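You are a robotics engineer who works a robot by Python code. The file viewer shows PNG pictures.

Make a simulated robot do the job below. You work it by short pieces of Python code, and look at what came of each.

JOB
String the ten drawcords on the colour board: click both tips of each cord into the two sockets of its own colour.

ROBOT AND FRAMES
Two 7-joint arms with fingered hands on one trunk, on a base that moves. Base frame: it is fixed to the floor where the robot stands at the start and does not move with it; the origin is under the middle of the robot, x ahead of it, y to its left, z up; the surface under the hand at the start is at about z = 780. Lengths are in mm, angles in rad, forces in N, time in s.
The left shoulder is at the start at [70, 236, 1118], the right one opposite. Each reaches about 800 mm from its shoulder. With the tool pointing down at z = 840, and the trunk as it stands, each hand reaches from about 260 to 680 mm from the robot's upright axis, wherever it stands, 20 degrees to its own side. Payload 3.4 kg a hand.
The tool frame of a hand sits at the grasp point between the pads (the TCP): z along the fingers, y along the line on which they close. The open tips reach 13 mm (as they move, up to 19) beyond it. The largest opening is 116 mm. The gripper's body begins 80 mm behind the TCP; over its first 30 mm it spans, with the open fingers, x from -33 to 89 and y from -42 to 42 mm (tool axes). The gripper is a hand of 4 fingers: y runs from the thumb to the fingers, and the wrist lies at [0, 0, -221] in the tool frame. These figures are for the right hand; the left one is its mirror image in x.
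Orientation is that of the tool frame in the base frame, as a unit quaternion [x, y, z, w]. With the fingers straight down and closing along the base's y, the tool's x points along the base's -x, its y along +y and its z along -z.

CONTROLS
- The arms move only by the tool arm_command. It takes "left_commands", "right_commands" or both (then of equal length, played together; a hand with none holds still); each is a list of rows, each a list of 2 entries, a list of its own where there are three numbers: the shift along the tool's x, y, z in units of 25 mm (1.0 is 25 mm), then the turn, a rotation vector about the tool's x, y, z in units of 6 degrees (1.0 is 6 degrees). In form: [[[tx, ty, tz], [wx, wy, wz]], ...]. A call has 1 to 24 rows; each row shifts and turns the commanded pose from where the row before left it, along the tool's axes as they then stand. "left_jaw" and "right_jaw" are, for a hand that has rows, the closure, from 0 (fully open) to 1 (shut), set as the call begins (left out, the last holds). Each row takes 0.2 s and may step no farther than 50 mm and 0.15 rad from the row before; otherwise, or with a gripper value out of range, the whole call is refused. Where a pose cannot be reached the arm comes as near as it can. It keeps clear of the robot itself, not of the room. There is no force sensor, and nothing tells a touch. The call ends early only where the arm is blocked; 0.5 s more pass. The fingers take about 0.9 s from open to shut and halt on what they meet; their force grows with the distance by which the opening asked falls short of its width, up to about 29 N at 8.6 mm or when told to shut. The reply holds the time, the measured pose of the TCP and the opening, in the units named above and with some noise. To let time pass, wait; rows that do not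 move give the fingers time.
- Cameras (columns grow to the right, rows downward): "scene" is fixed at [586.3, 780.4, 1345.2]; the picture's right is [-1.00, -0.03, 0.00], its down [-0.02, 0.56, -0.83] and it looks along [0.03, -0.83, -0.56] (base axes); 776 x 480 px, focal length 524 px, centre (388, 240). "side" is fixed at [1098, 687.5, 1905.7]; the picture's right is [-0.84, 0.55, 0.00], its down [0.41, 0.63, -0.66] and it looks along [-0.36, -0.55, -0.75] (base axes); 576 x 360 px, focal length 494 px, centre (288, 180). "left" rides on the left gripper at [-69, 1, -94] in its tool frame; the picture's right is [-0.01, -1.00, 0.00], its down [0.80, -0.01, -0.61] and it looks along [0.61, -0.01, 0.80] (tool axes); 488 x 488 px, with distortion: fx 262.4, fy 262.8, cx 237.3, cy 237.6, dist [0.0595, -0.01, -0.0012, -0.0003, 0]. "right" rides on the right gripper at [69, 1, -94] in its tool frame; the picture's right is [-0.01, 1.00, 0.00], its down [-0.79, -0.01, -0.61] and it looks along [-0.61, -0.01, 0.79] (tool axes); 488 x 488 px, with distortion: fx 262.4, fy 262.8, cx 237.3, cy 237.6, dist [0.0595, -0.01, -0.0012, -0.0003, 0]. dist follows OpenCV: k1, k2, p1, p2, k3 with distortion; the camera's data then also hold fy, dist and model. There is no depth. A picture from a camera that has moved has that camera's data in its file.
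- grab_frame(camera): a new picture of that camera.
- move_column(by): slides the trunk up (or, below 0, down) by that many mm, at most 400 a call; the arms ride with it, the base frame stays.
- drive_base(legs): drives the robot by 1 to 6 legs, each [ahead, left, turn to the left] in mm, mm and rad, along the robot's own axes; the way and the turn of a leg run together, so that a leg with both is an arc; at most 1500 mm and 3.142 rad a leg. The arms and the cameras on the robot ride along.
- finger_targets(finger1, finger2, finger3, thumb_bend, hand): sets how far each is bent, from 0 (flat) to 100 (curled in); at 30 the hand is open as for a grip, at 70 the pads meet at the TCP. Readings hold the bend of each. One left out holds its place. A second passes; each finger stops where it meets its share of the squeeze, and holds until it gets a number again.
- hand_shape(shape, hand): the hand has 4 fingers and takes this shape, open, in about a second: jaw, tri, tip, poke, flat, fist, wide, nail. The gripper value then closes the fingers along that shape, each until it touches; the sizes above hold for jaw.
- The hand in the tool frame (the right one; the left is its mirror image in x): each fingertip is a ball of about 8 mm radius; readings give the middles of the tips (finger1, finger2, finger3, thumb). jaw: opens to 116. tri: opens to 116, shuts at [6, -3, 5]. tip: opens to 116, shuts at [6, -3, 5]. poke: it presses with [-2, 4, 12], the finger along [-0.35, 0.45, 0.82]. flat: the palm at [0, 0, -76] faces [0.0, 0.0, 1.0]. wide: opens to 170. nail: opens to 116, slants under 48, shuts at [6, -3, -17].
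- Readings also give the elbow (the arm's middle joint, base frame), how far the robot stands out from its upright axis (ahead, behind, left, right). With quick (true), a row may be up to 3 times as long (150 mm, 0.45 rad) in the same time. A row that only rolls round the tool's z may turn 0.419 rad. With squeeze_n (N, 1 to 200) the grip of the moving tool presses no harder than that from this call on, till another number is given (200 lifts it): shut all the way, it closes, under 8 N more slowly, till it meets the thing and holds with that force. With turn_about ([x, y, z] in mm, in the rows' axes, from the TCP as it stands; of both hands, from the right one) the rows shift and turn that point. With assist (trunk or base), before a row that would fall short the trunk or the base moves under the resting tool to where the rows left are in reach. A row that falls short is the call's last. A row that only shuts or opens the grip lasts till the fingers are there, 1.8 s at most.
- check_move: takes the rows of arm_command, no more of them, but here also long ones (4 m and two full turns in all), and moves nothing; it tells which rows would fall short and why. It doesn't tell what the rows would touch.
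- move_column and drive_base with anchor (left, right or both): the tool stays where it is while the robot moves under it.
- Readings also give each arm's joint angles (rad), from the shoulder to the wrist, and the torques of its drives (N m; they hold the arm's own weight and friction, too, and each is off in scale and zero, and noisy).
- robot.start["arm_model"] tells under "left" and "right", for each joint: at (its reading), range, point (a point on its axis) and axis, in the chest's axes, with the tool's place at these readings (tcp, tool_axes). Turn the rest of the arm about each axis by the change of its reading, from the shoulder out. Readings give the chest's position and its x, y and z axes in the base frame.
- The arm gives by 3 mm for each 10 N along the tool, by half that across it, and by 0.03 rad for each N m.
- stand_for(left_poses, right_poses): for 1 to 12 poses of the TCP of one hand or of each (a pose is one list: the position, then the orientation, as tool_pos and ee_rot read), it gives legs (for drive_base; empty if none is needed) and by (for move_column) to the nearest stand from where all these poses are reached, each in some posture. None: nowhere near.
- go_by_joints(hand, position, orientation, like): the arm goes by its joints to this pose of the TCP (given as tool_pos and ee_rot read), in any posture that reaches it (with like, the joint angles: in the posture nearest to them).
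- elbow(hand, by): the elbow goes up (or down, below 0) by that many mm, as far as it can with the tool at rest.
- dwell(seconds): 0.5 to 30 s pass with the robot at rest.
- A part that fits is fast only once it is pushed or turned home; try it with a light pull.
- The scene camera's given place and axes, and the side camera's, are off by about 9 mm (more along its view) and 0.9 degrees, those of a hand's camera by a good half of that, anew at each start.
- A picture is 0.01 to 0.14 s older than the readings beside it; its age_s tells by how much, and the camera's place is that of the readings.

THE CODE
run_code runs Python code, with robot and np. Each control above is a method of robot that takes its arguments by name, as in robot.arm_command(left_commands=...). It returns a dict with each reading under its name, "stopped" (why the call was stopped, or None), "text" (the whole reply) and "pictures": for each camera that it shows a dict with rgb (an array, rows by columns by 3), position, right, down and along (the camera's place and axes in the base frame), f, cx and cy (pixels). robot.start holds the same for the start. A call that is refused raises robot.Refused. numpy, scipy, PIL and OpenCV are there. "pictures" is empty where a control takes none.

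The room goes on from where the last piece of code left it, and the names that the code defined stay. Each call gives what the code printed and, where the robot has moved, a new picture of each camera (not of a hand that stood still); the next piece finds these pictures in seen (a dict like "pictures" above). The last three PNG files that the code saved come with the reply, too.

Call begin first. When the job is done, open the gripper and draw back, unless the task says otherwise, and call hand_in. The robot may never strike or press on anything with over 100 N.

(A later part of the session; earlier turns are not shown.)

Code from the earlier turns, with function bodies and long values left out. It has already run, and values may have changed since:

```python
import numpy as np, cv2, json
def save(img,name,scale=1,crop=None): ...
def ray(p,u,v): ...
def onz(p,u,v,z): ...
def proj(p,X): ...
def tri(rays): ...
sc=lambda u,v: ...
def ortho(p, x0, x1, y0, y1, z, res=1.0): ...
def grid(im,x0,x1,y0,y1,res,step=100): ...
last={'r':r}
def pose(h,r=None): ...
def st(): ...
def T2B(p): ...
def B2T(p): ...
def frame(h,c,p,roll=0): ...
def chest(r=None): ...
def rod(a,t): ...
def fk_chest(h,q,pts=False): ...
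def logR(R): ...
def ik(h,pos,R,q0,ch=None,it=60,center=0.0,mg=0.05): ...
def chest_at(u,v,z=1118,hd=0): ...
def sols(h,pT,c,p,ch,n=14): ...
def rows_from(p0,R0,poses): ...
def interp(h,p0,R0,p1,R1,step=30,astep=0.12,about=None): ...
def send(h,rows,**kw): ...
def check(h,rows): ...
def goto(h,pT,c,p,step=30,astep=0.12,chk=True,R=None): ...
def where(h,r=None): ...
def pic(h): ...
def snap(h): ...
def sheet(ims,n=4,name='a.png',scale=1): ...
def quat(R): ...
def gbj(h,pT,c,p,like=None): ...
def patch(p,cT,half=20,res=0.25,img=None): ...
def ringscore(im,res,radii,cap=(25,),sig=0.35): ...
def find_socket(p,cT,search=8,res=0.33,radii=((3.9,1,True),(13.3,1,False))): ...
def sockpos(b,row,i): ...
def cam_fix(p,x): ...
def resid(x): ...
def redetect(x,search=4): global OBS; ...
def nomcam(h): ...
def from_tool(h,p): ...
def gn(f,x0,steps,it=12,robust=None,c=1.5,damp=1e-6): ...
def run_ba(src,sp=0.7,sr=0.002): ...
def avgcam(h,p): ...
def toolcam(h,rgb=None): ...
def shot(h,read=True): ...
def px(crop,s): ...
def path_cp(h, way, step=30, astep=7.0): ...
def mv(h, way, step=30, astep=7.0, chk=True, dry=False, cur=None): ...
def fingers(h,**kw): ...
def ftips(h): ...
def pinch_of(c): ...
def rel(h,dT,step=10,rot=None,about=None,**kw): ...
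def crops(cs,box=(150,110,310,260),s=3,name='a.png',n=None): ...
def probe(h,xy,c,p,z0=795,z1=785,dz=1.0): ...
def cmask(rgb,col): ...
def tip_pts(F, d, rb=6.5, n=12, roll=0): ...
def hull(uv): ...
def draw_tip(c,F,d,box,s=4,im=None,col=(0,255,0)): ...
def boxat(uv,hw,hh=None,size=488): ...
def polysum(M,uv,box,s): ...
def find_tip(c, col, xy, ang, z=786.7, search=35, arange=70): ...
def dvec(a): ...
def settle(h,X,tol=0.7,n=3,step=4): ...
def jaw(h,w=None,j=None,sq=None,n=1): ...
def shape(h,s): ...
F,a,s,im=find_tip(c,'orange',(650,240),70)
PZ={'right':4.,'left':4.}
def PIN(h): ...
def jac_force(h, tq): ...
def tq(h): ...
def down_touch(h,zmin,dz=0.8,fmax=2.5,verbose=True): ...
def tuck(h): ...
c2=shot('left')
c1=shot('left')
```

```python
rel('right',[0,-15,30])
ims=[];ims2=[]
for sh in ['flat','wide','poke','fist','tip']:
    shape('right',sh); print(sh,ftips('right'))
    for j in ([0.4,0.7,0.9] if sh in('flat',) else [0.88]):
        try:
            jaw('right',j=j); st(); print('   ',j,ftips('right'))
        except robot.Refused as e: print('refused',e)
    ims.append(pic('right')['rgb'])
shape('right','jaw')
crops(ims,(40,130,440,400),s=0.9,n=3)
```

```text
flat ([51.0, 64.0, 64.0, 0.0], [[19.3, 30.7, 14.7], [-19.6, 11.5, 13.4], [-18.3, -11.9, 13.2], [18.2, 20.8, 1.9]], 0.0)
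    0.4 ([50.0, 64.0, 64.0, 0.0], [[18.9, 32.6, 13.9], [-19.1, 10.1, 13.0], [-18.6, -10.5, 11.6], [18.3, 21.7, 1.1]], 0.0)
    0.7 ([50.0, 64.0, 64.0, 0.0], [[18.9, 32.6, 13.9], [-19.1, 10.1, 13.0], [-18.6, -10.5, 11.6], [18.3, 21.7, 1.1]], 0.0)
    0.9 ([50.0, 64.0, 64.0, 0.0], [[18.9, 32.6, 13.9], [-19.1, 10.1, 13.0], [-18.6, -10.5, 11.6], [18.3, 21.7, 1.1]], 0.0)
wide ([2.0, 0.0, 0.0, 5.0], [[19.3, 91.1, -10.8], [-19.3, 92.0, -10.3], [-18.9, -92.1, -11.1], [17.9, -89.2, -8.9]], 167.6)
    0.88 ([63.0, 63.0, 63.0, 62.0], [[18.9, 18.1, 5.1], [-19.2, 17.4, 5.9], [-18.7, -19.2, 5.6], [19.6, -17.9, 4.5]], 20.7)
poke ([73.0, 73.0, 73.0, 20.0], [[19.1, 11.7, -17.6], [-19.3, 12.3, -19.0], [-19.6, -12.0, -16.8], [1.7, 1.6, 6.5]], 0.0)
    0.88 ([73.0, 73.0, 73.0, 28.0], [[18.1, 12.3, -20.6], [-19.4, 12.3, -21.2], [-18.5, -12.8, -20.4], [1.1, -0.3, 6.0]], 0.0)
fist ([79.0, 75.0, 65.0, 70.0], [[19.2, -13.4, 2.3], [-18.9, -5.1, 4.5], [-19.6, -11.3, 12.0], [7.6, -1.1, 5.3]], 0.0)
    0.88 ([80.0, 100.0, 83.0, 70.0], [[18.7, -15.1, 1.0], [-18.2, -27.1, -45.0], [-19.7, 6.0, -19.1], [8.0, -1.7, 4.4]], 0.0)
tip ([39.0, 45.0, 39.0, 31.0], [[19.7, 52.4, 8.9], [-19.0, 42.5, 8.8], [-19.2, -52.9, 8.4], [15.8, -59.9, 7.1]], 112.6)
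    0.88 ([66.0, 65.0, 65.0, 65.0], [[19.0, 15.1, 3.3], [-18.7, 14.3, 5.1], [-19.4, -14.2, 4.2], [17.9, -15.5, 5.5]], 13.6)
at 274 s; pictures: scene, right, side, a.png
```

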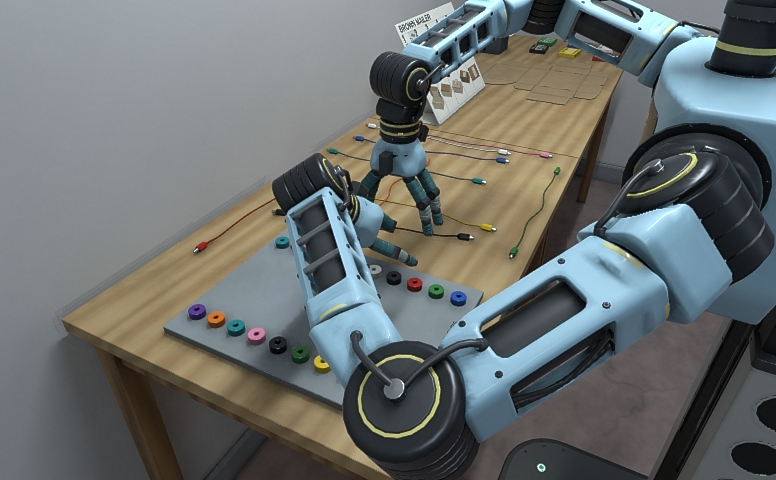

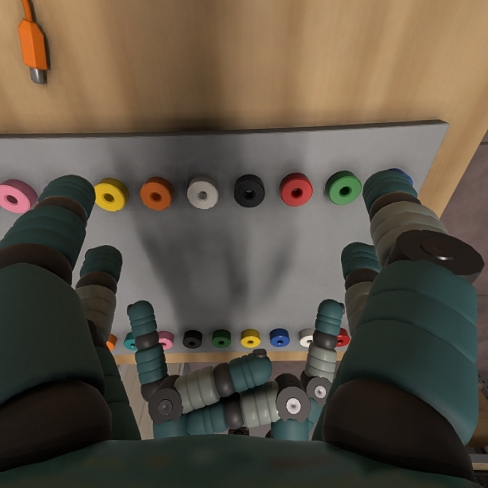

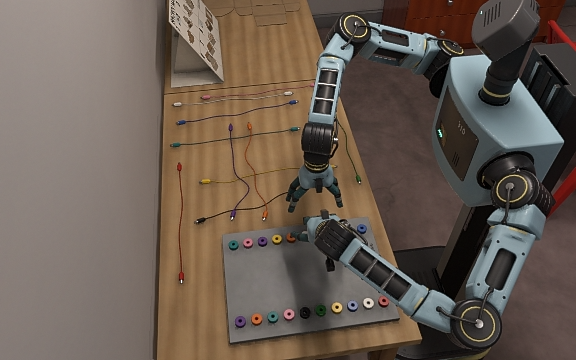

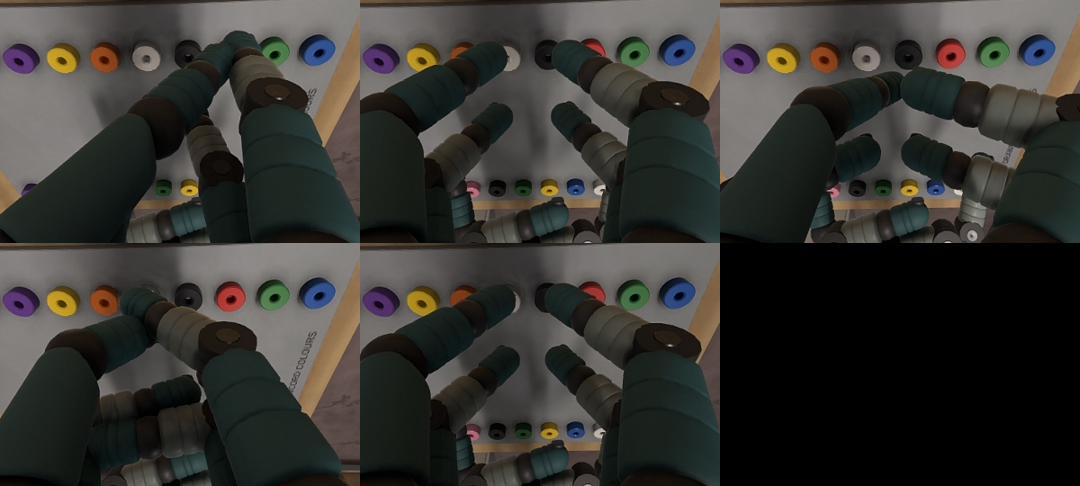

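```python
print(mv('left',[((480,600,960),80,-20)]))
TIP={'F':F,'a':a}
def try_pick(sh,sq,p=0,back=10,fmax=3,wait=3,lift=(8,8,8),col='orange',h='right',w=24):
    shape(h,sh); jaw(h,w,sq=200); st(); PZ[h]=-17.3 if sh=='nail' else 4.5
    F,a=TIP['F'],TIP['a'];G=F-10*dvec(a)
    mv(h,[((G[0]+10*dvec(a)[0],G[1]+10*dvec(a)[1],835),a+180,0)])
    c=shot(h); F,a,s,im=find_tip(c,col,G[:2],a,search=20); TIP.update(F=F,a=a); G=F-back*dvec(a); print(F,a,s)
    mv(h,[((G[0],G[1],802),a+180,p)],step=10)
    c=settle(h,[G[0],G[1],795]); rel(h,[0,0,-2]); st()
    c=down_touch(h,785,fmax=fmax,verbose=False); print('touch',pinch_of(c),c['tips'][[0,3]].tolist())
    cs=[c]; up=pose(h)[1].T@np.array([0,0,1.])
    send(h,[[[0,0,0],[0,0,0]]]*wait+[[list(up*l/25),[0,0,0]] for l in lift],**{h+'_jaw':1.0,'squeeze_n':sq})
    print(sh,sq,ftips(h)); cs.append(pic(h)); st(); print('   then',ftips(h)); 
    return cs
cs=try_pick('nail',20)
crops(cs,(150,130,310,280))
```

```text
True
[653.031 249.088 786.7  ] 70.5071795196403 0.9541743969716674
touch [649.128 240.107 789.33 ] [[18.9, 20.3, -16.3], [19.4, -20.3, -18.4]]
nail 20 ([75.0, 76.0, 76.0, 54.0], [[19.3, 6.9, -16.5], [-19.7, 6.1, -16.2], [-18.8, -6.6, -16.0], [18.9, -7.0, -17.3]], 0.0)
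   then ([77.0, 77.0, 77.0, 55.0], [[19.2, 5.4, -18.0], [-18.8, 5.1, -16.9], [-18.3, -5.1, -17.2], [19.5, -5.1, -19.2]], 0.0)
at 296 s; pictures: scene, right, left, side, a.png
```

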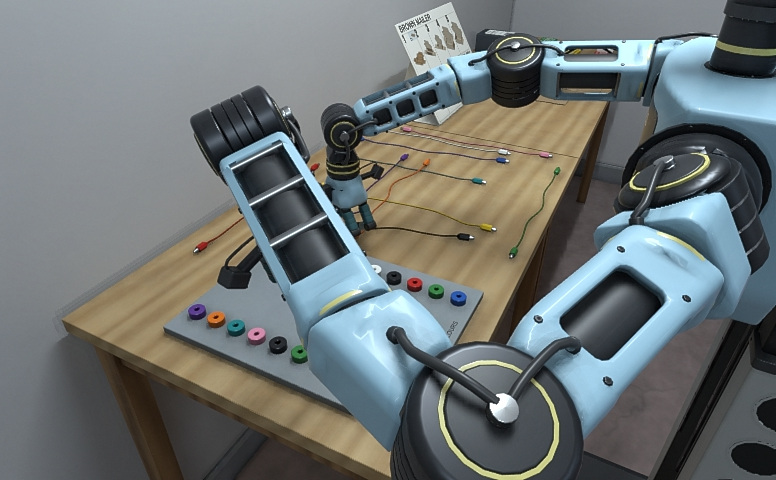

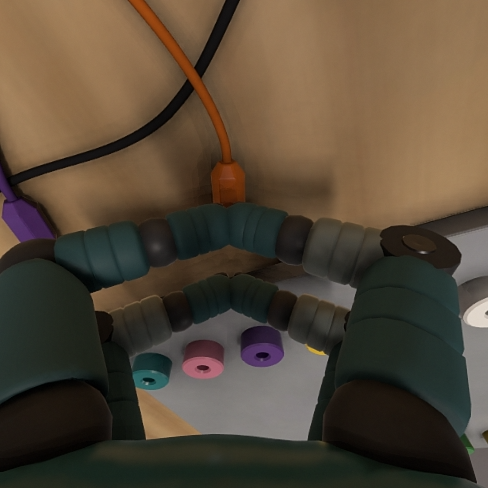

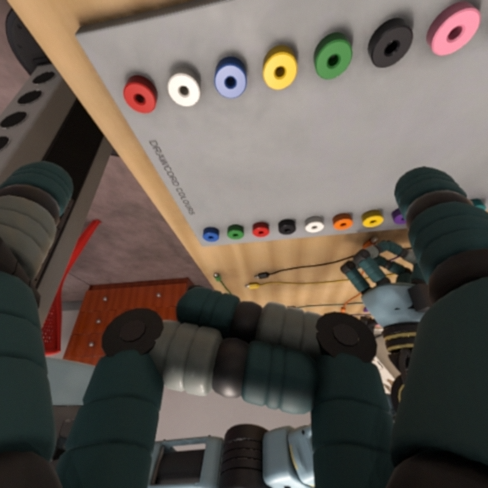

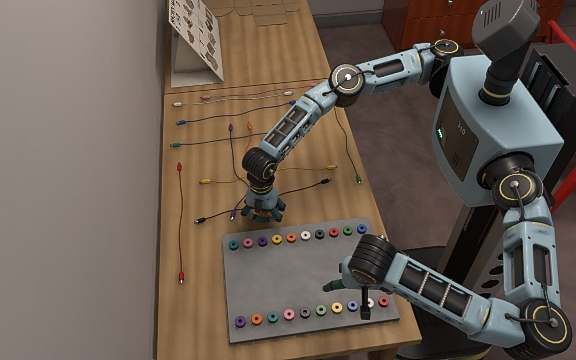

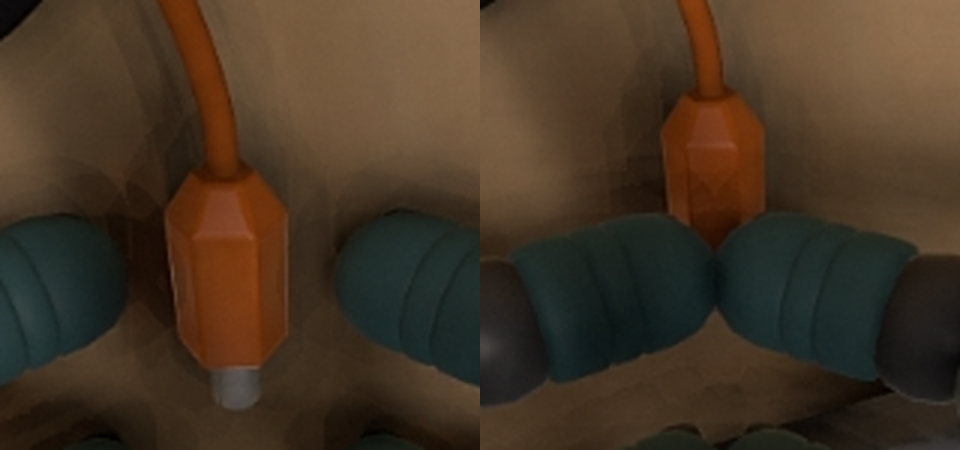

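```python
h='right'
jaw(h,24,sq=200); st(); G=TIP['F']-10*dvec(TIP['a'])
c=settle(h,[G[0],G[1],795]); rel(h,[0,0,-2]); st(); t0=tq(h)
c=down_touch(h,785,fmax=3,verbose=False); print('touch',pinch_of(c),c['tips'][[0,3]].tolist())
cs=[]
jaw(h,j=1,sq=12)
for k in range(4):
    print(last['r']['clock'],ftips(h),jac_force(h,tq(h)-t0).round(1)); st()
cs.append(pic(h))
for k in range(7):
    rel(h,[0,0,1.0]); c=shot(h,read=False); cs.append(c); print(last['r']['clock'],pinch_of(c).round(1),ftips(h),jac_force(h,tq(h)-t0).round(1))
crops(cs,(185,170,275,275),s=4,n=4)
```

```text
touch [650.188 240.913 789.18 ] [[19.2, 19.5, -18.0], [18.5, -19.8, -18.4]]
310.6 ([72.0, 73.0, 73.0, 48.0], [[18.9, 13.3, -16.4], [-19.5, 12.0, -18.3], [-19.4, -11.2, -17.9], [19.5, -11.2, -17.3]], 6.9) [0.7 0.9 5.2]
311.1 ([72.0, 76.0, 76.0, 48.0], [[18.6, 14.0, -18.2], [-19.6, 7.1, -19.0], [-19.3, -7.3, -17.8], [18.6, -11.8, -18.1]], 6.7) [0.  0.5 3.2]
311.6 ([72.0, 76.0, 76.0, 48.0], [[19.2, 13.2, -17.8], [-19.6, 7.1, -19.0], [-19.5, -6.6, -17.4], [18.6, -11.8, -18.1]], 5.8) [0.1 0.4 3.3]
312.1 ([72.0, 76.0, 76.0, 48.0], [[19.2, 13.2, -17.8], [-19.6, 7.1, -19.0], [-19.5, -6.6, -17.4], [18.6, -11.8, -18.1]], 6.0) [-0.1  0.5  3. ]
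312.9 [650.6 240.3 787.8] ([72.0, 76.0, 76.0, 48.0], [[19.2, 13.2, -17.8], [-19.6, 7.1, -19.0], [-19.5, -6.6, -17.4], [18.6, -11.8, -18.1]], 6.0) [0.1 0.3 3. ]
313.3 [650.4 240.5 788. ] ([72.0, 76.0, 76.0, 48.0], [[19.2, 13.2, -17.8], [-19.6, 7.1, -19.0], [-19.5, -6.6, -17.4], [18.6, -11.8, -18.1]], 5.9) [ 0.  -0.1  0.8]
313.8 [649.8 241.2 790.4] ([73.0, 76.0, 76.0, 48.0], [[18.9, 11.4, -18.8], [-19.6, 7.1, -19.0], [-19.5, -6.6, -17.4], [18.8, -11.7, -18.3]], 5.4) [ 0.2  0.1 -0.4]
314.5 [650.  240.3 791.5] ([73.0, 76.0, 76.0, 48.0], [[19.8, 11.2, -17.8], [-20.1, 6.2, -17.8], [-19.5, -6.6, -17.4], [18.8, -11.7, -18.3]], 4.7) [-0.3  0.6 -0.8]
315.1 [649.7 240.5 791.9] ([73.0, 76.0, 76.0, 49.0], [[19.8, 11.2, -17.8], [-20.1, 6.2, -17.8], [-19.5, -6.6, -17.4], [19.3, -10.6, -19.2]], 4.3) [ 0.2  0.2 -0.3]
315.8 [649.1 241.3 794.4] ([74.0, 76.0, 77.0, 49.0], [[19.4, 9.9, -18.1], [-20.1, 6.2, -17.8], [-19.5, -6.6, -17.4], [19.3, -10.6, -19.2]], 3.6) [-0.1  0.  -0.4]
316.6 [649.7 240.  795.1] ([74.0, 77.0, 77.0, 50.0], [[19.4, 9.9, -18.1], [-19.4, 4.7, -17.8], [-18.1, -5.0, -17.5], [19.3, -9.9, -17.9]], 2.3) [ 0.2  0.4 -0.7]
at 317 s; pictures: scene, right, side, a.png
```

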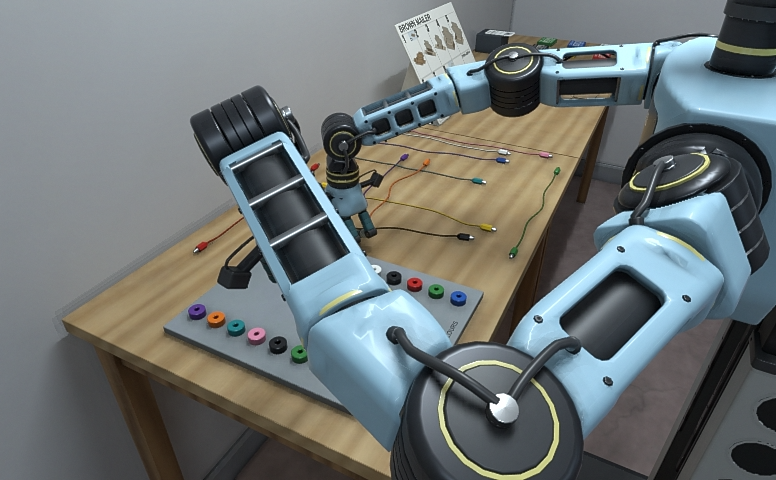

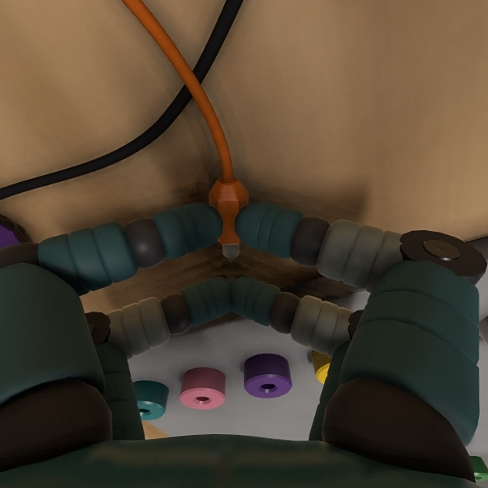

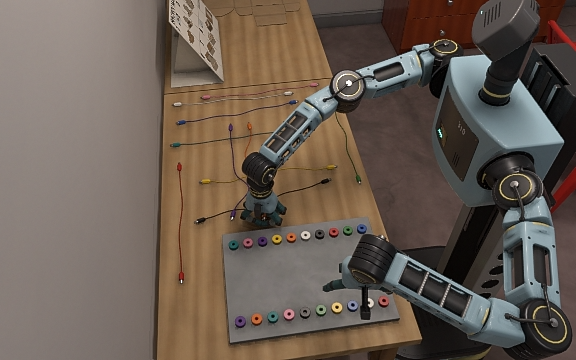

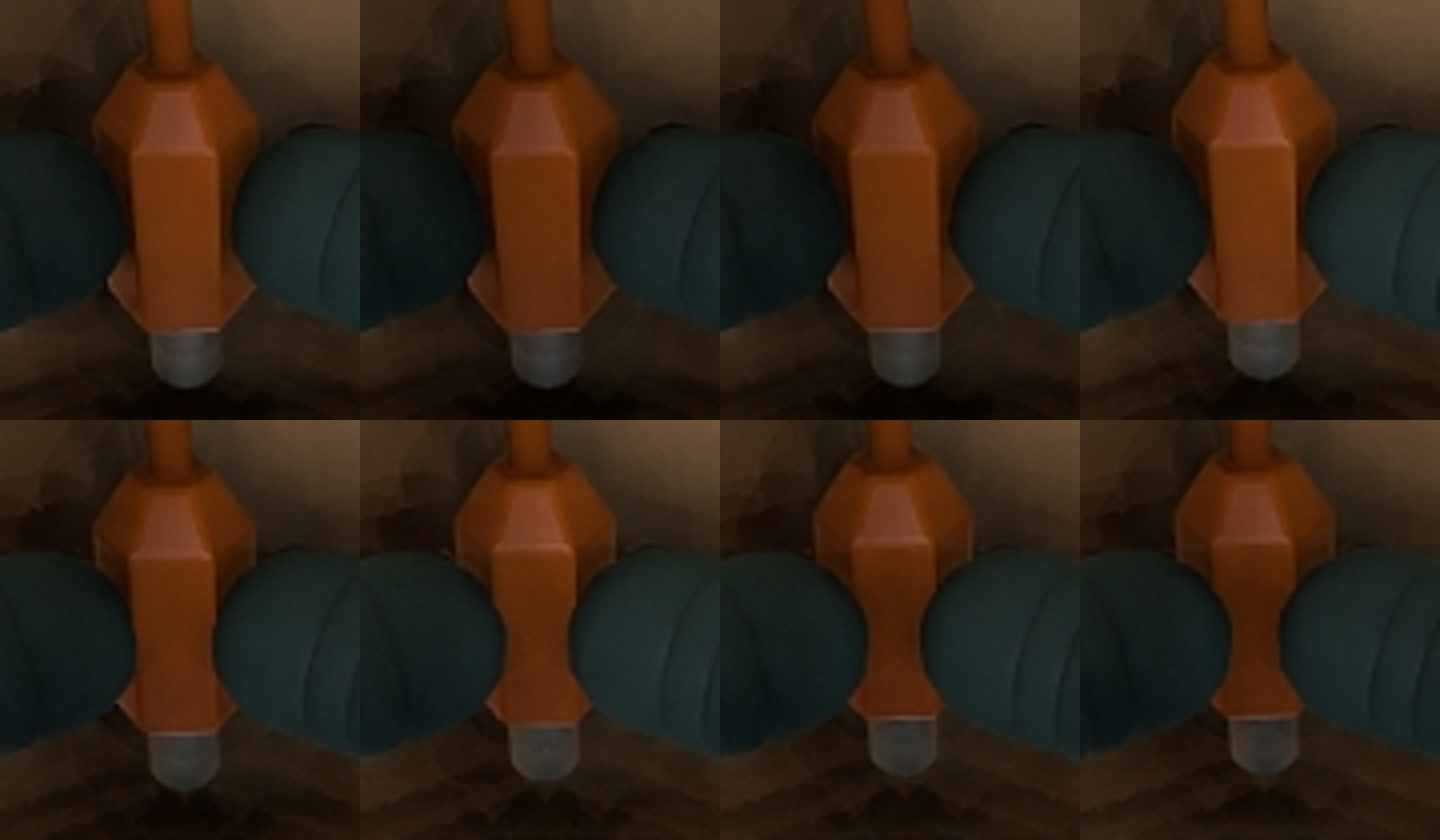

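```python
rel(h,[0,0,40]); shape(h,'jaw'); jaw(h,116,sq=200); tuck(h); fingers(h,finger1=58,thumb_bend=58); fingers(h,finger1=62,thumb_bend=62); PZ[h]=4.5
print(ftips(h))
F,a=TIP['F'],TIP['a'];G=F-10*dvec(a)
mv(h,[((F[0],F[1],835),a+180,0)])
c=shot(h); F,a,s,im=find_tip(c,'orange',G[:2],a,search=20); TIP.update(F=F,a=a); G=F-10*dvec(a); print(F,a,s)
mv(h,[((G[0],G[1],802),a+180,0)],step=10)
c=settle(h,[G[0],G[1],795]); rel(h,[0,0,-2]); st(); t0=tq(h)
c=down_touch(h,785,fmax=1.5,verbose=False); print('touch',pinch_of(c),c['tips'][[0,3]].tolist())
cs=[c]
for b in [66,68,69,70]:
    fingers(h,finger1=b,thumb_bend=b); c=shot(h); cs.append(c); print(b,pinch_of(c).round(1),c['tips'][[0,3]].tolist(),ftips(h)[2],jac_force(h,tq(h)-t0).round(1))
for k in (3,3,10):
    rel(h,[0,0,k]); c=shot(h,read=False); cs.append(c); print(k,pinch_of(c).round(1),c['tips'][[0,3]].tolist(),ftips(h)[2],jac_force(h,tq(h)-t0).round(1))
crops(cs,(185,140,275,245),s=3.5,n=4)
```

```text
([62.0, 100.0, 87.0, 61.0], [[19.0, 20.7, 5.3], [-18.7, -19.1, -44.0], [-18.3, 13.7, -19.9], [18.3, -20.0, 3.9]], 25.2)
[653.993 247.023 786.7  ] 59.319586621892086 0.9505118917212483
touch [650.074 239.166 790.06 ] [[18.4, 19.7, 5.1], [19.2, -18.5, 5.5]]
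66 [650.4 237.3 791.6] [[19.1, 17.4, 5.5], [18.2, -6.7, 5.0]] 8.4 [ 3.3 -2.   7.3]
68 [649.1 239.5 791.7] [[19.3, 11.7, 5.9], [18.0, -11.8, 6.7]] 8.3 [-2.4  1.5  8. ]
69 [650.4 238.8 791.8] [[18.8, 13.2, 6.5], [18.8, -9.6, 6.1]] 7.4 [0.4 0.6 7.6]
70 [649.5 239.3 791.4] [[18.5, 11.9, 5.6], [18.8, -10.3, 4.4]] 6.7 [-0.4  1.   6.5]
3 [649.3 238.7 791. ] [[18.5, 11.9, 5.6], [18.4, -8.9, 4.4]] 6.1 [-0.4  0.2  2.3]
3 [649.  238.6 797.3] [[19.0, 6.4, 4.2], [19.1, -5.0, 2.2]] 0.0 [0.1 0.5 6.5]
10 [650.3 238.9 805.7] [[19.0, 8.8, 4.8], [18.7, -9.1, 4.3]] 1.0 [ 0.2  0.3 -0.3]
at 352 s; pictures: scene, right, side, a.png
```

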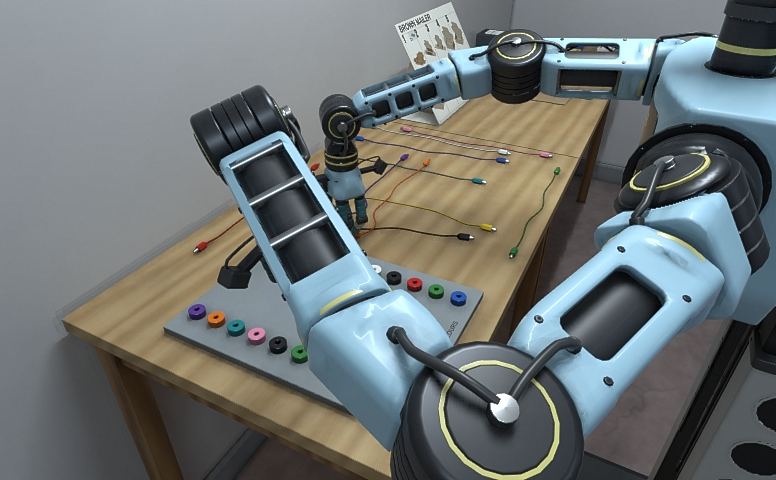

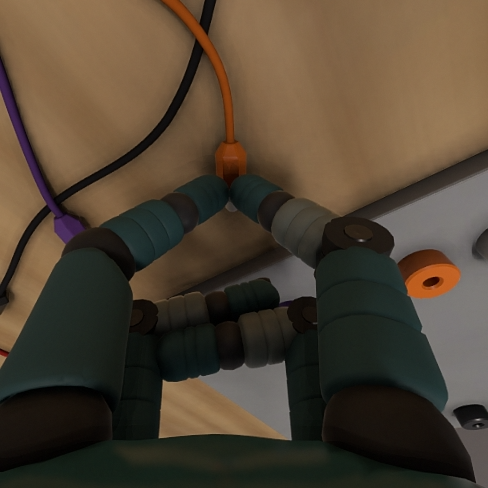

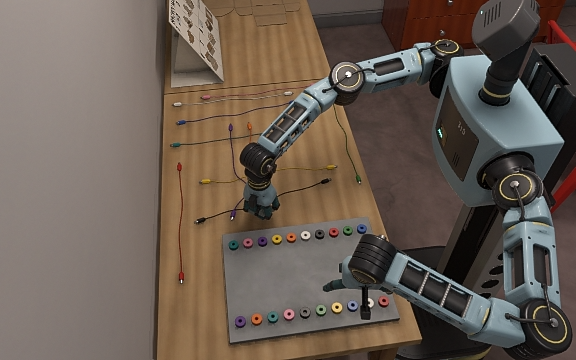

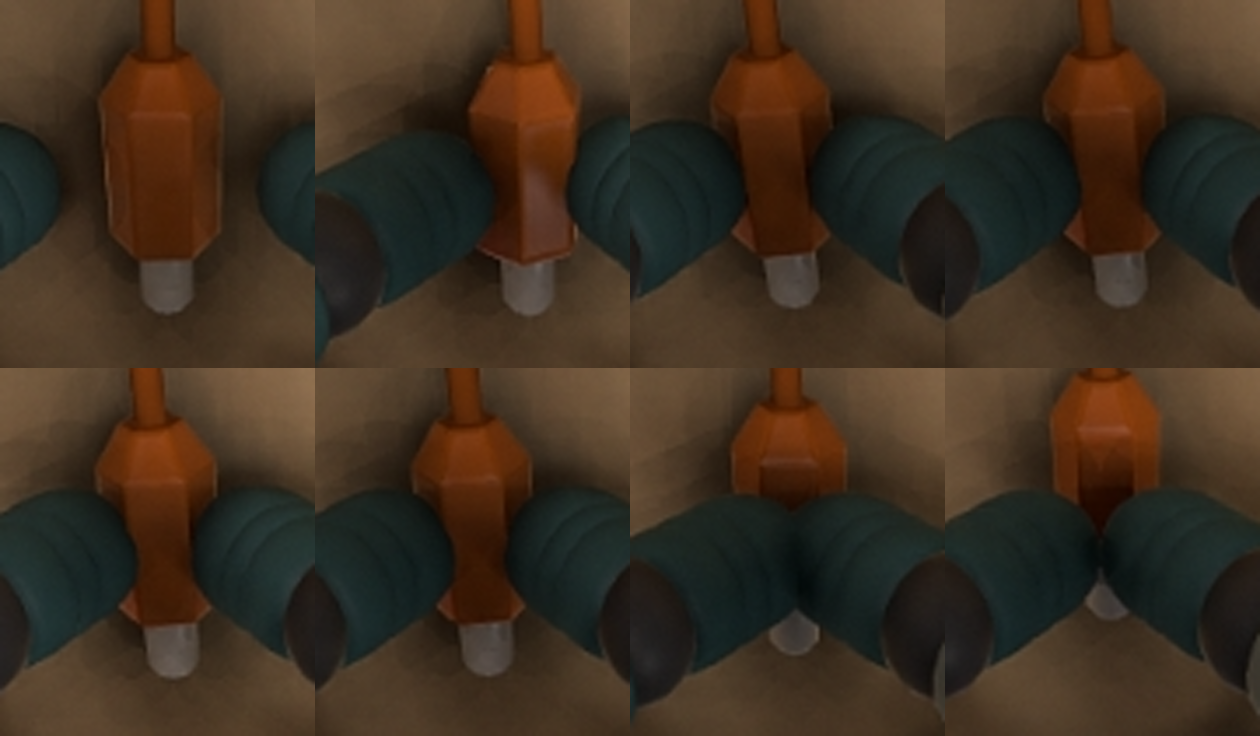

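```python
def prep(sh,p=0,back=10,fmax=3,col='orange',h='right',w=24):
    x=where(h)[0]
    if x[2]<830: rel(h,[0,0,835-x[2]])
    if last['r'][h+'_shape']!=sh: shape(h,sh)
    jaw(h,w,sq=200); st(); PZ[h]=-17.3 if sh=='nail' else 4.5
    F,a=TIP['F'],TIP['a'];G=F-10*dvec(a)
    mv(h,[((F[0],F[1],835),a+180,0)])
    c=shot(h); F,a,s,im=find_tip(c,col,G[:2],a,search=20); TIP.update(F=F,a=a); G=F-back*dvec(a); print(F.round(1),round(a),round(s,2))
    mv(h,[((G[0],G[1],802),a+180,p)],step=10)
    c=settle(h,[G[0],G[1],795]); rel(h,[0,0,-2]); st(); TIP['t0']=tq(h)
    c=down_touch(h,783,fmax=fmax,verbose=False); rep(h,'touch',c)
    return c
def rep(h,nm,c=None):
    c=c or shot(h,read=False); print('  ',nm,last['r']['clock'],pinch_of(c).round(1),c['tips'][[0,3]].tolist(),c['tips'][[1,2],1],jac_force(h,tq(h)-TIP['t0']).round(1)); return c
cs=[]
prep('nail',fmax=3)
jaw(h,j=1,sq=200); st(); cs.append(rep(h,'shut'))
sd_=dvec(TIP['a']+90)
rel(h,sd_*3,step=2); cs.append(rep(h,'side'))
rel(h,sd_*3,step=2); st(); cs.append(rep(h,'side'))
rel(h,[0,0,16],step=8); cs.append(rep(h,'lift'))
if last['r']['right_gripper_width']<3:
    prep('nail',fmax=14)
    jaw(h,j=1,sq=200); st(); cs.append(rep(h,'shut'))
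    st();st(); cs.append(rep(h,'wait'))
    rel(h,[0,0,4],step=4); cs.append(rep(h,'lift'))
    rel(h,[0,0,16],step=8); cs.append(rep(h,'lift'))
crops(cs,(185,165,275,275),s=3,n=4)
```

```text
[654.  245.3 786.7] 58 0.95
   touch 371.9 [648.3 236.4 789.7] [[19.0, 20.1, -17.3], [19.3, -20.0, -17.1]] [ 19.4 -20.1] [ 0.2 -0.7  4.3]
   shut 373.2 [649.2 236.2 787.8] [[19.0, 13.2, -19.5], [18.0, -12.3, -19.2]] [ 7.1 -6.2] [-0.4  0.1  1.8]
   side 374.0 [646.2 236.9 788.6] [[19.0, 13.2, -19.5], [19.1, -11.8, -18.2]] [ 7.3 -6.3] [ 1.6 -0.4  1.8]
   side 375.3 [644.5 239.6 787.8] [[19.0, 13.2, -19.5], [19.1, -11.8, -18.2]] [ 7.3 -6.3] [ 1.5 -1.1  2.9]
   lift 376.2 [644.8 238.3 804.7] [[19.1, 8.0, -17.4], [19.3, -7.2, -18.4]] [ 7.9 -6.1] [ 0.3 -0.2 -0.9]
[650.5 248.5 786.7] 58 0.95
   touch 398.4 [645.6 239.2 789.6] [[18.9, 19.5, -16.9], [20.1, -19.8, -17.5]] [ 20.7 -19.7] [-0.7 -2.  14.2]
   shut 400.0 [645.7 240.6 787.7] [[19.0, 13.8, -18.6], [19.0, -12.5, -18.5]] [ 5.9 -7. ] [ 0.9 -0.7 11.9]
   wait 401.0 [645.7 240.6 787.6] [[19.0, 13.8, -18.6], [19.0, -12.5, -18.5]] [ 5.9 -7. ] [ 1.4 -0.3 11.5]
   lift 401.6 [646.  239.7 787.1] [[19.0, 13.8, -18.6], [19.0, -12.5, -18.5]] [ 5.9 -7. ] [-0.7 -0.7  1.6]
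   lift 402.5 [647.  239.9 802.6] [[19.1, 7.7, -18.4], [18.9, -8.1, -17.6]] [ 6.1 -6.2] [ 0.4  0.2 -0.6]
at 403 s; pictures: scene, right, side, a.png
```

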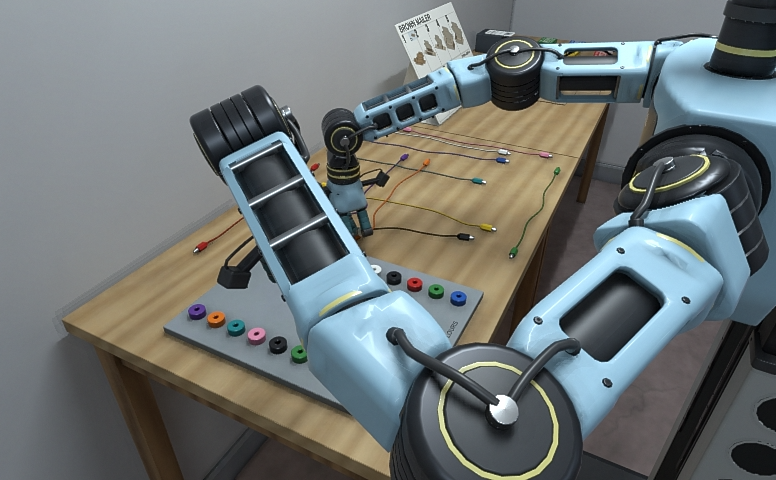

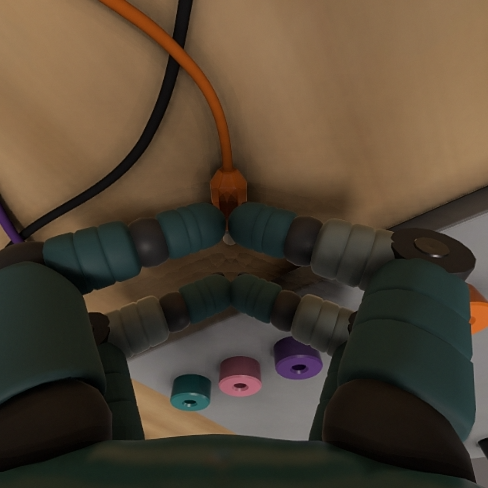

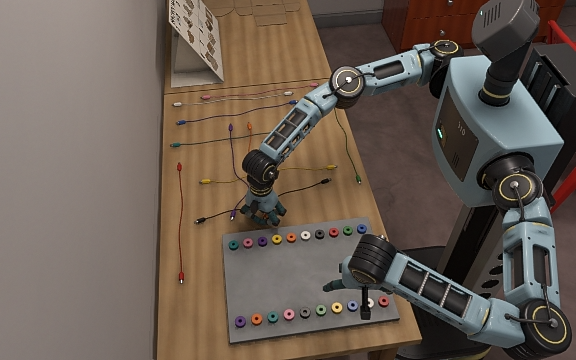

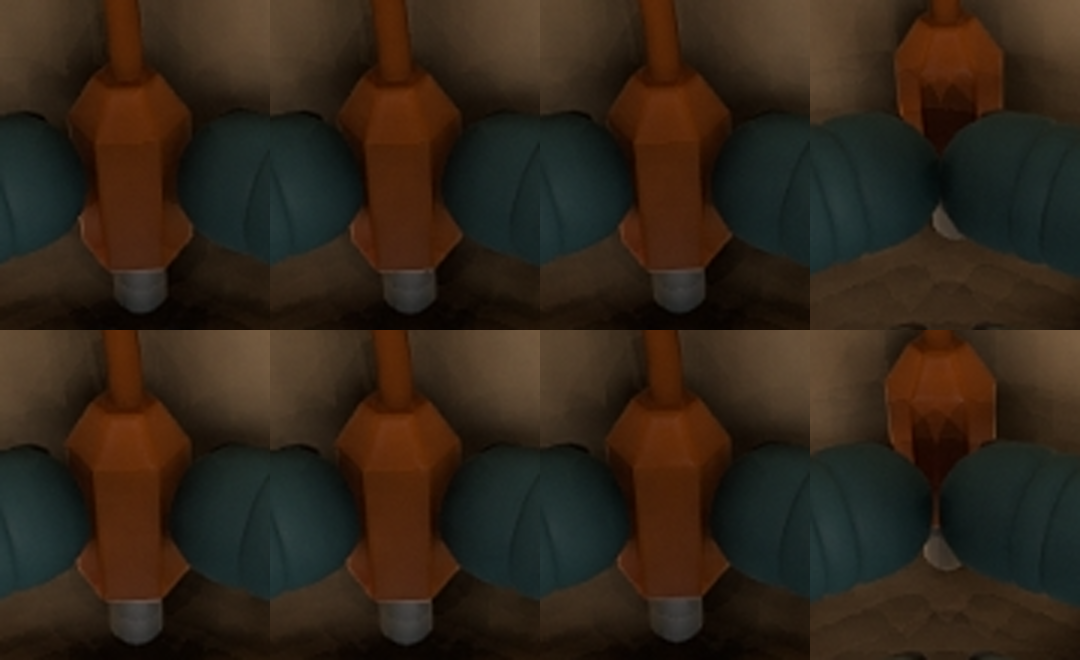

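```python
prep('nail',fmax=2)
rel(h,[0,0,8]); st(); rel(h,[0,0,-3.5]); st(); TIP['t0']=tq(h); rep(h,'hover')
jaw(h,j=1,sq=200); 
for k in range(4): st(); rep(h,'shut')
for k in range(4): rel(h,[0,0,-1]); st(); rep(h,'down')
for k in range(6): rel(h,[0,0,1]); st(); rep(h,'up')
```

```text
[651.4 248.8 786.7] 58 0.96
   touch 416.0 [645.9 239.8 789.8] [[18.5, 20.2, -16.3], [18.9, -20.3, -16.3]] [ 19.8 -19.8] [ 0.  -0.6  2.8]
   hover 418.5 [645.6 239.7 793.4] [[18.5, 20.2, -16.3], [18.9, -20.3, -16.3]] [ 19.8 -19.8] [0. 0. 0.]
   shut 420.5 [645.6 239.7 793.7] [[19.5, 10.0, -16.7], [18.5, -9.4, -17.6]] [ 6.  -5.8] [-0.1 -0.2  0.5]
   shut 421.0 [645.5 239.7 793.7] [[19.5, 10.0, -16.7], [18.5, -9.4, -17.6]] [ 6.  -5.8] [0.  0.1 0.3]
   shut 421.5 [645.5 239.7 793.6] [[19.5, 10.0, -16.7], [18.5, -9.4, -17.6]] [ 4.9 -4.7] [ 0.   0.  -0.1]
   shut 422.0 [645.5 239.6 793.6] [[19.5, 10.0, -16.7], [18.5, -9.4, -17.6]] [ 4.9 -4.7] [-0.1 -0.1  0.2]
   down 423.4 [645.4 239.8 793.4] [[19.5, 10.0, -16.7], [18.5, -9.4, -17.6]] [ 4.9 -4.9] [ 0.9 -0.5  1.9]
   down 424.4 [645.8 239.5 793.2] [[19.5, 10.0, -16.7], [18.5, -9.4, -17.6]] [ 4.9 -4.9] [-1.8 -0.5  3.2]
   down 425.4 [645.5 239.6 793.1] [[19.5, 10.0, -16.7], [19.4, -9.2, -18.3]] [ 4.9 -4.9] [ 0.2 -0.8  4.3]
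   down 426.1 [645.5 239.6 793. ] [[19.8, 9.3, -17.7], [19.4, -9.2, -18.3]] [ 4.9 -4.9] [ 1.1 -1.   6.6]
   up 427.2 [645.4 239.7 793.1] [[19.8, 9.3, -17.7], [19.4, -9.2, -18.3]] [ 4.9 -4.9] [ 1.1 -0.9  4.4]
   up 428.2 [645.7 240.  793.1] [[18.9, 10.0, -16.3], [19.4, -9.2, -18.3]] [ 4.9 -4.9] [-0.9 -1.7  1.7]
   up 429.2 [645.8 240.8 792.8] [[18.9, 10.0, -16.3], [19.4, -9.2, -18.3]] [ 4.9 -4.9] [ 0.   0.2 -0.8]
   up 429.9 [645.8 240.5 792.9] [[18.9, 10.0, -16.3], [19.4, -9.2, -18.3]] [ 4.9 -4.9] [-0.2 -0.2 -0.8]
   up 431.0 [646.4 240.4 794.4] [[18.9, 10.0, -16.3], [19.4, -9.2, -18.3]] [ 4.9 -4.9] [ 0.  -0.1 -0.9]
   up 432.0 [646.1 239.5 794.8] [[19.1, 9.7, -18.4], [19.0, -9.0, -17.5]] [ 4.9 -4.9] [ 0.1 -0.2 -0.8]
at 432 s; pictures: scene, right, side
```

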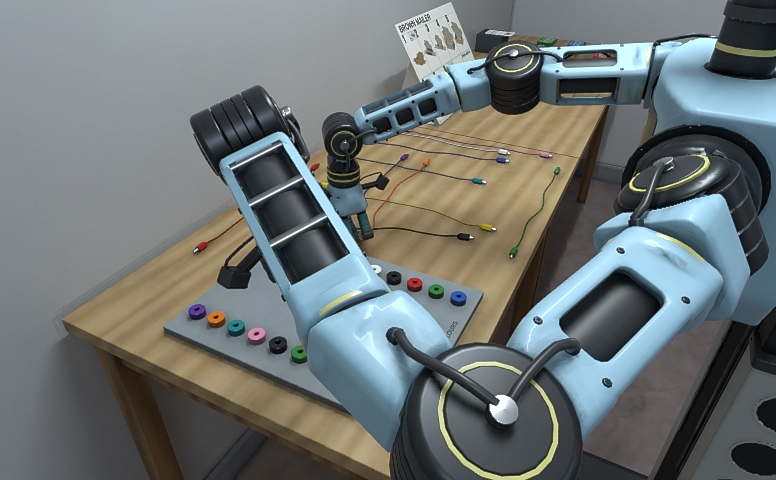

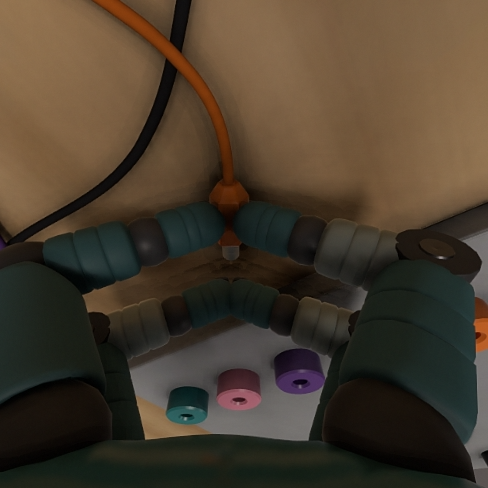

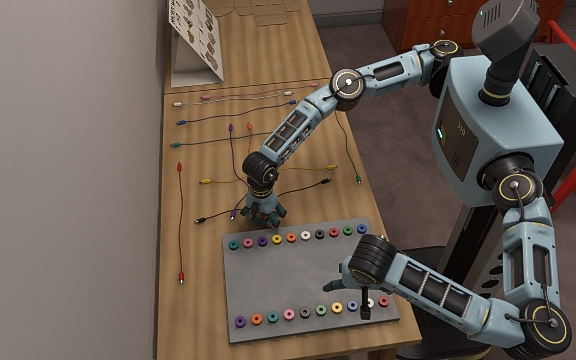

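```python
cs=[pic(h)]
for k in (2,2,4): rel(h,[0,0,k]); cs.append(rep(h,'up'))
crops(cs,(185,165,275,275),s=3,n=4)
print(last['r']['text'])
```

```text
up 432.7 [646.  239.9 797.3] [[19.1, 9.7, -18.4], [19.0, -9.0, -17.5]] [ 4.9 -4.9] [ 0.3  0.3 -1.6]
   up 433.2 [645.2 240.4 799.2] [[19.1, 9.7, -18.4], [19.0, -9.0, -17.5]] [ 4.9 -4.9] [ 0.3  0.2 -1.4]
   up 433.9 [645.3 240.6 803.9] [[19.1, 9.7, -18.4], [19.0, -9.0, -17.5]] [ 4.9 -4.9] [ 0.3 -0.  -1.9]
clock: 433.9
left_tool_pos: [682.1, 317.2, 968.9]
left_ee_rot: [-0.447, 0.877, -0.082, -0.158]
left_gripper_width: 117.3
left_shape: fingers
left_bend: [30.0, 100.0, 87.0, 30.0]
left_fingertips: [[-18.6, 66.3, 4.8], [19.1, -18.3, -44.8], [18.9, 13.1, -19.9], [-18.7, -66.0, 4.7]]
left_joint angles: [1.004, 1.304, -0.749, 1.922, -1.283, 1.728, 0.443]
left_joint torques: [7.72, 3.8, 6.77, 0.99, 0.23, -0.12, 0.04]
left_elbow: [540.6, 607.8, 1091.5]
right_tool_pos: [700.9, -53.0, 786.4]
right_ee_rot: [-0.28, 0.96, -0.001, -0.002]
right_gripper_width: 1.0
right_shape: nail
right_bend: [74.0, 78.0, 78.0, 52.0]
right_fingertips: [[19.1, 9.7, -18.4], [-18.9, 4.9, -20.8], [-18.4, -4.9, -19.5], [19.0, -9.0, -17.5]]
right_joint angles: [1.543, -0.052, -2.086, 0.686, -1.18, 1.232, 1.239]
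right_joint torques: [15.72, -0.22, 3.46, -2.19, 0.0, 0.13, 0.03]
right_elbow: [412.8, -94.4, 1098.3]
right joints allow a turn about the tool's z of: [1.745, -4.189]
trunk travel left (down, up): [-625.0, 315.0]
robot x, y, heading: [184.2, 229.0, -0.447]
stands out: [655.0, 263.0, 566.0, 296.0]
chest position: [189.6, 227.3, 1119.9]
chest axes: [[0.9032, -0.4292, -0.003], [0.4292, 0.9032, -0.0014], [0.0033, 0.0, 1.0]]
at 434 s; pictures: scene, right, side, a.png
```

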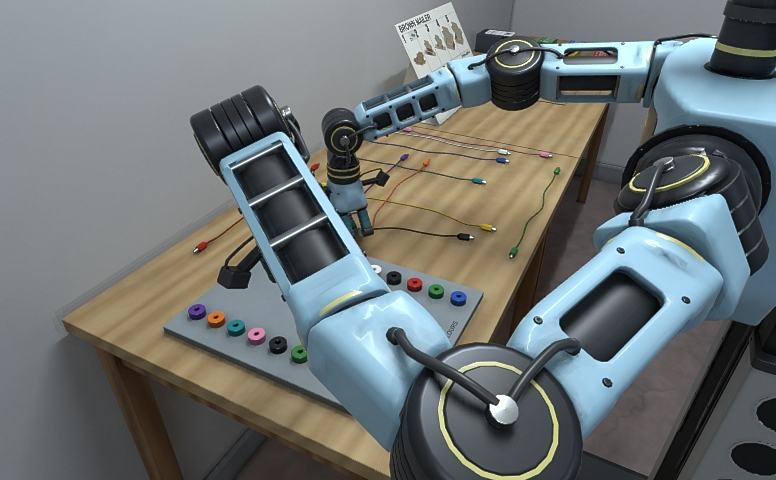

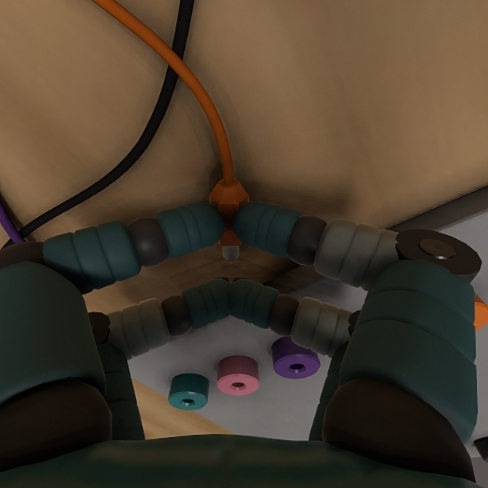

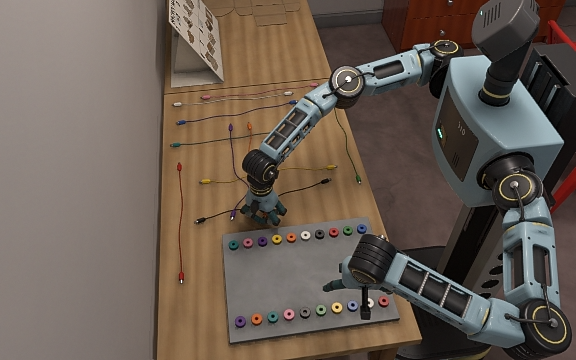

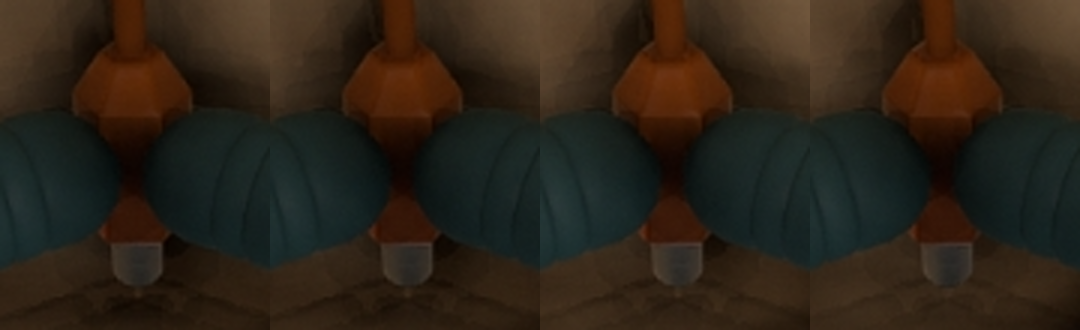

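```python
x,c_,p_=where(h); cs=[]
mv(h,[((x[0],x[1],860),c_,0)],step=12); cs.append(rep(h,'high'))
robot.dwell(seconds=8); st(); cs.append(rep(h,'wait'))
mv(h,[((x[0],x[1],870),c_,-40)],step=12); cs.append(rep(h,'tilt'))
mv(h,[((x[0],x[1],870),c_,10)],step=12); cs.append(rep(h,'tilt'))
crops(cs,(185,165,275,275),s=3,n=4)
```

```text
high 435.5 [645.7 239.9 859.5] [[19.1, 9.7, -18.4], [19.3, -9.3, -18.5]] [ 4.9 -4.9] [ 0.4 -0.2 -1.7]
   wait 444.2 [645.8 240.  859.4] [[19.1, 9.7, -18.4], [19.5, -8.8, -17.1]] [ 4.9 -4.9] [-0.1  0.  -1.4]
   tilt 446.0 [646.1 240.5 873. ] [[19.3, 8.1, -18.1], [19.3, -8.1, -18.1]] [ 4.9 -4.9] [-1.  -3.6 -0.3]
   tilt 448.2 [644.5 241.6 868.7] [[19.3, 8.1, -18.1], [19.3, -8.1, -18.1]] [ 4.9 -4.9] [0.6 0.8 0.3]
at 448 s; pictures: scene, right, side, a.png
```

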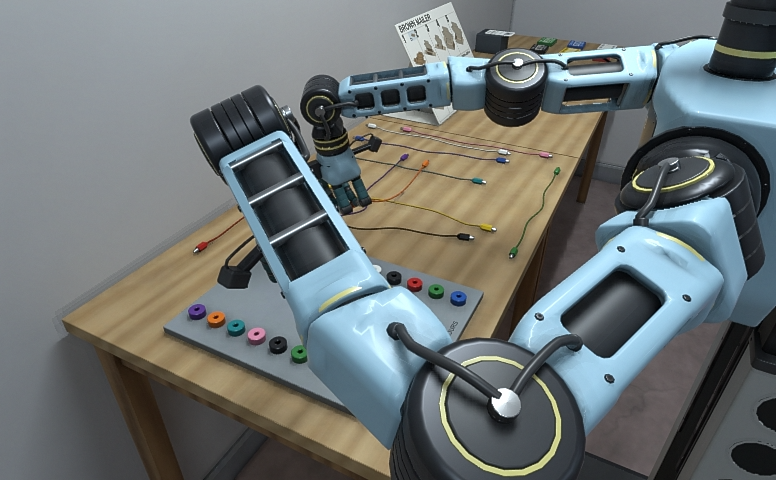

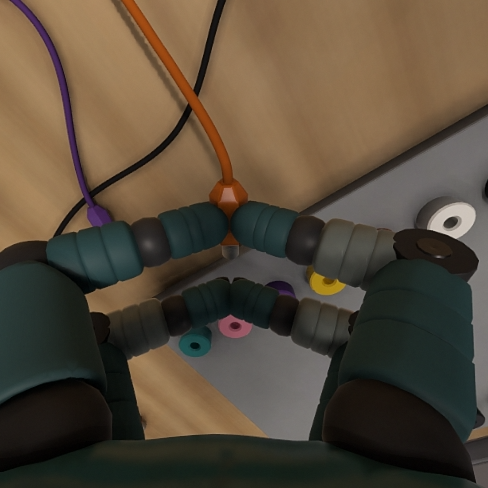

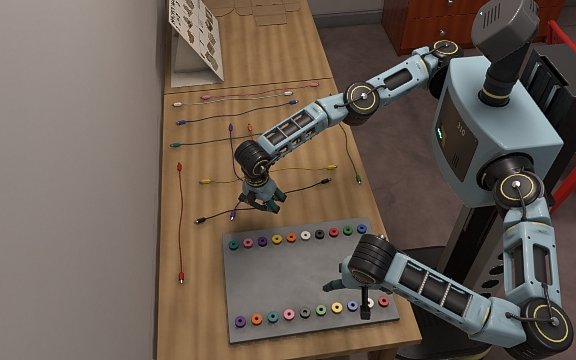

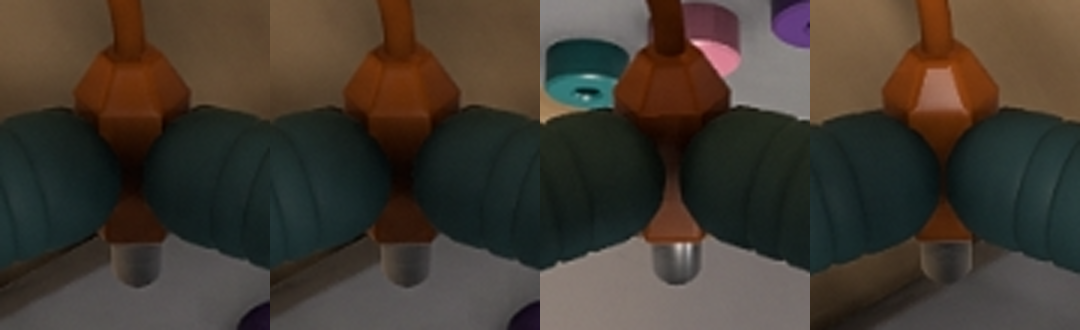

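```python
mv(h,[((600,235,830),270,0),((600,235,795),270,0)],step=12)
jaw(h,28,sq=200); TIP.update(F=np.array([600,245,786.7]),a=90)
def prep2(sh,p=0,back=10,zg=792.5,col='orange',h='right',w=24):
    x=where(h)[0]
    if x[2]<830: rel(h,[0,0,835-x[2]])
    if sh=='fingers':
        if last['r'][h+'_shape']!=sh: shape(h,'jaw'); tuck(h)
        fingers(h,finger1=58,thumb_bend=58); fingers(h,finger1=62,thumb_bend=62)
    else:
        if last['r'][h+'_shape']!=sh: shape(h,sh)
        jaw(h,w,sq=200)
    st(); PZ[h]=-17.3 if sh=='nail' else 4.5
    F,a=TIP['F'],TIP['a'];G=F-10*dvec(a)
    mv(h,[((F[0],F[1],835),a+180,0)])
    c=shot(h); F,a,s,im=find_tip(c,col,G[:2],a,search=20); TIP.update(F=F,a=a); G=F-back*dvec(a); print(F.round(1),round(a),round(s,2))
    mv(h,[((G[0],G[1],805),a+180,p)],step=10)
    c=settle(h,[G[0],G[1],zg+4]); TIP['t0']=tq(h); c=settle(h,[G[0],G[1],zg],tol=0.6,n=2); rep(h,'at',c)
    return c
cs=[prep2('jaw',-45,zg=793)]
jaw(h,j=1,sq=200)
for k in range(3): st(); c=rep(h,'shut')
cs.append(c)
rel(h,[0,0,4]); cs.append(rep(h,'lift')); rel(h,[0,0,20],step=8); cs.append(rep(h,'lift'))
crops(cs,(185,135,275,245),s=3,n=4)
```

```text
[599.6 245.8 786.7] 91 0.97
   at 466.5 [599.7 236.2 793.7] [[18.9, 20.3, 4.8], [19.1, -19.5, 5.4]] [ 20. -20.] [-0.3  0.1  0.4]
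   shut 468.5 [599.7 236.5 794. ] [[18.6, 8.6, 2.2], [17.8, -8.2, 2.3]] [ 6.2 -3.9] [-0.2  1.3  2.6]
   shut 469.0 [599.7 236.3 795.5] [[19.5, 7.1, 3.0], [17.6, -6.1, 1.6]] [ 6.2 -2.9] [1.5 1.3 8.2]
   shut 469.5 [599.8 236.3 795.5] [[19.5, 7.1, 3.0], [17.6, -6.1, 1.6]] [ 6.2 -2.9] [0.9 1.7 8.1]
   lift 470.3 [600.  236.  797.2] [[19.5, 7.1, 3.0], [17.6, -6.1, 1.6]] [ 6.2 -2.9] [ 0.2 -0.4  1. ]
   lift 471.5 [599.8 235.6 816.5] [[18.6, 6.2, 3.0], [16.9, -5.3, 3.2]] [ 6.9 -2.9] [ 0.1  0.1 -0.4]
at 471 s; pictures: scene, right, side, a.png
```

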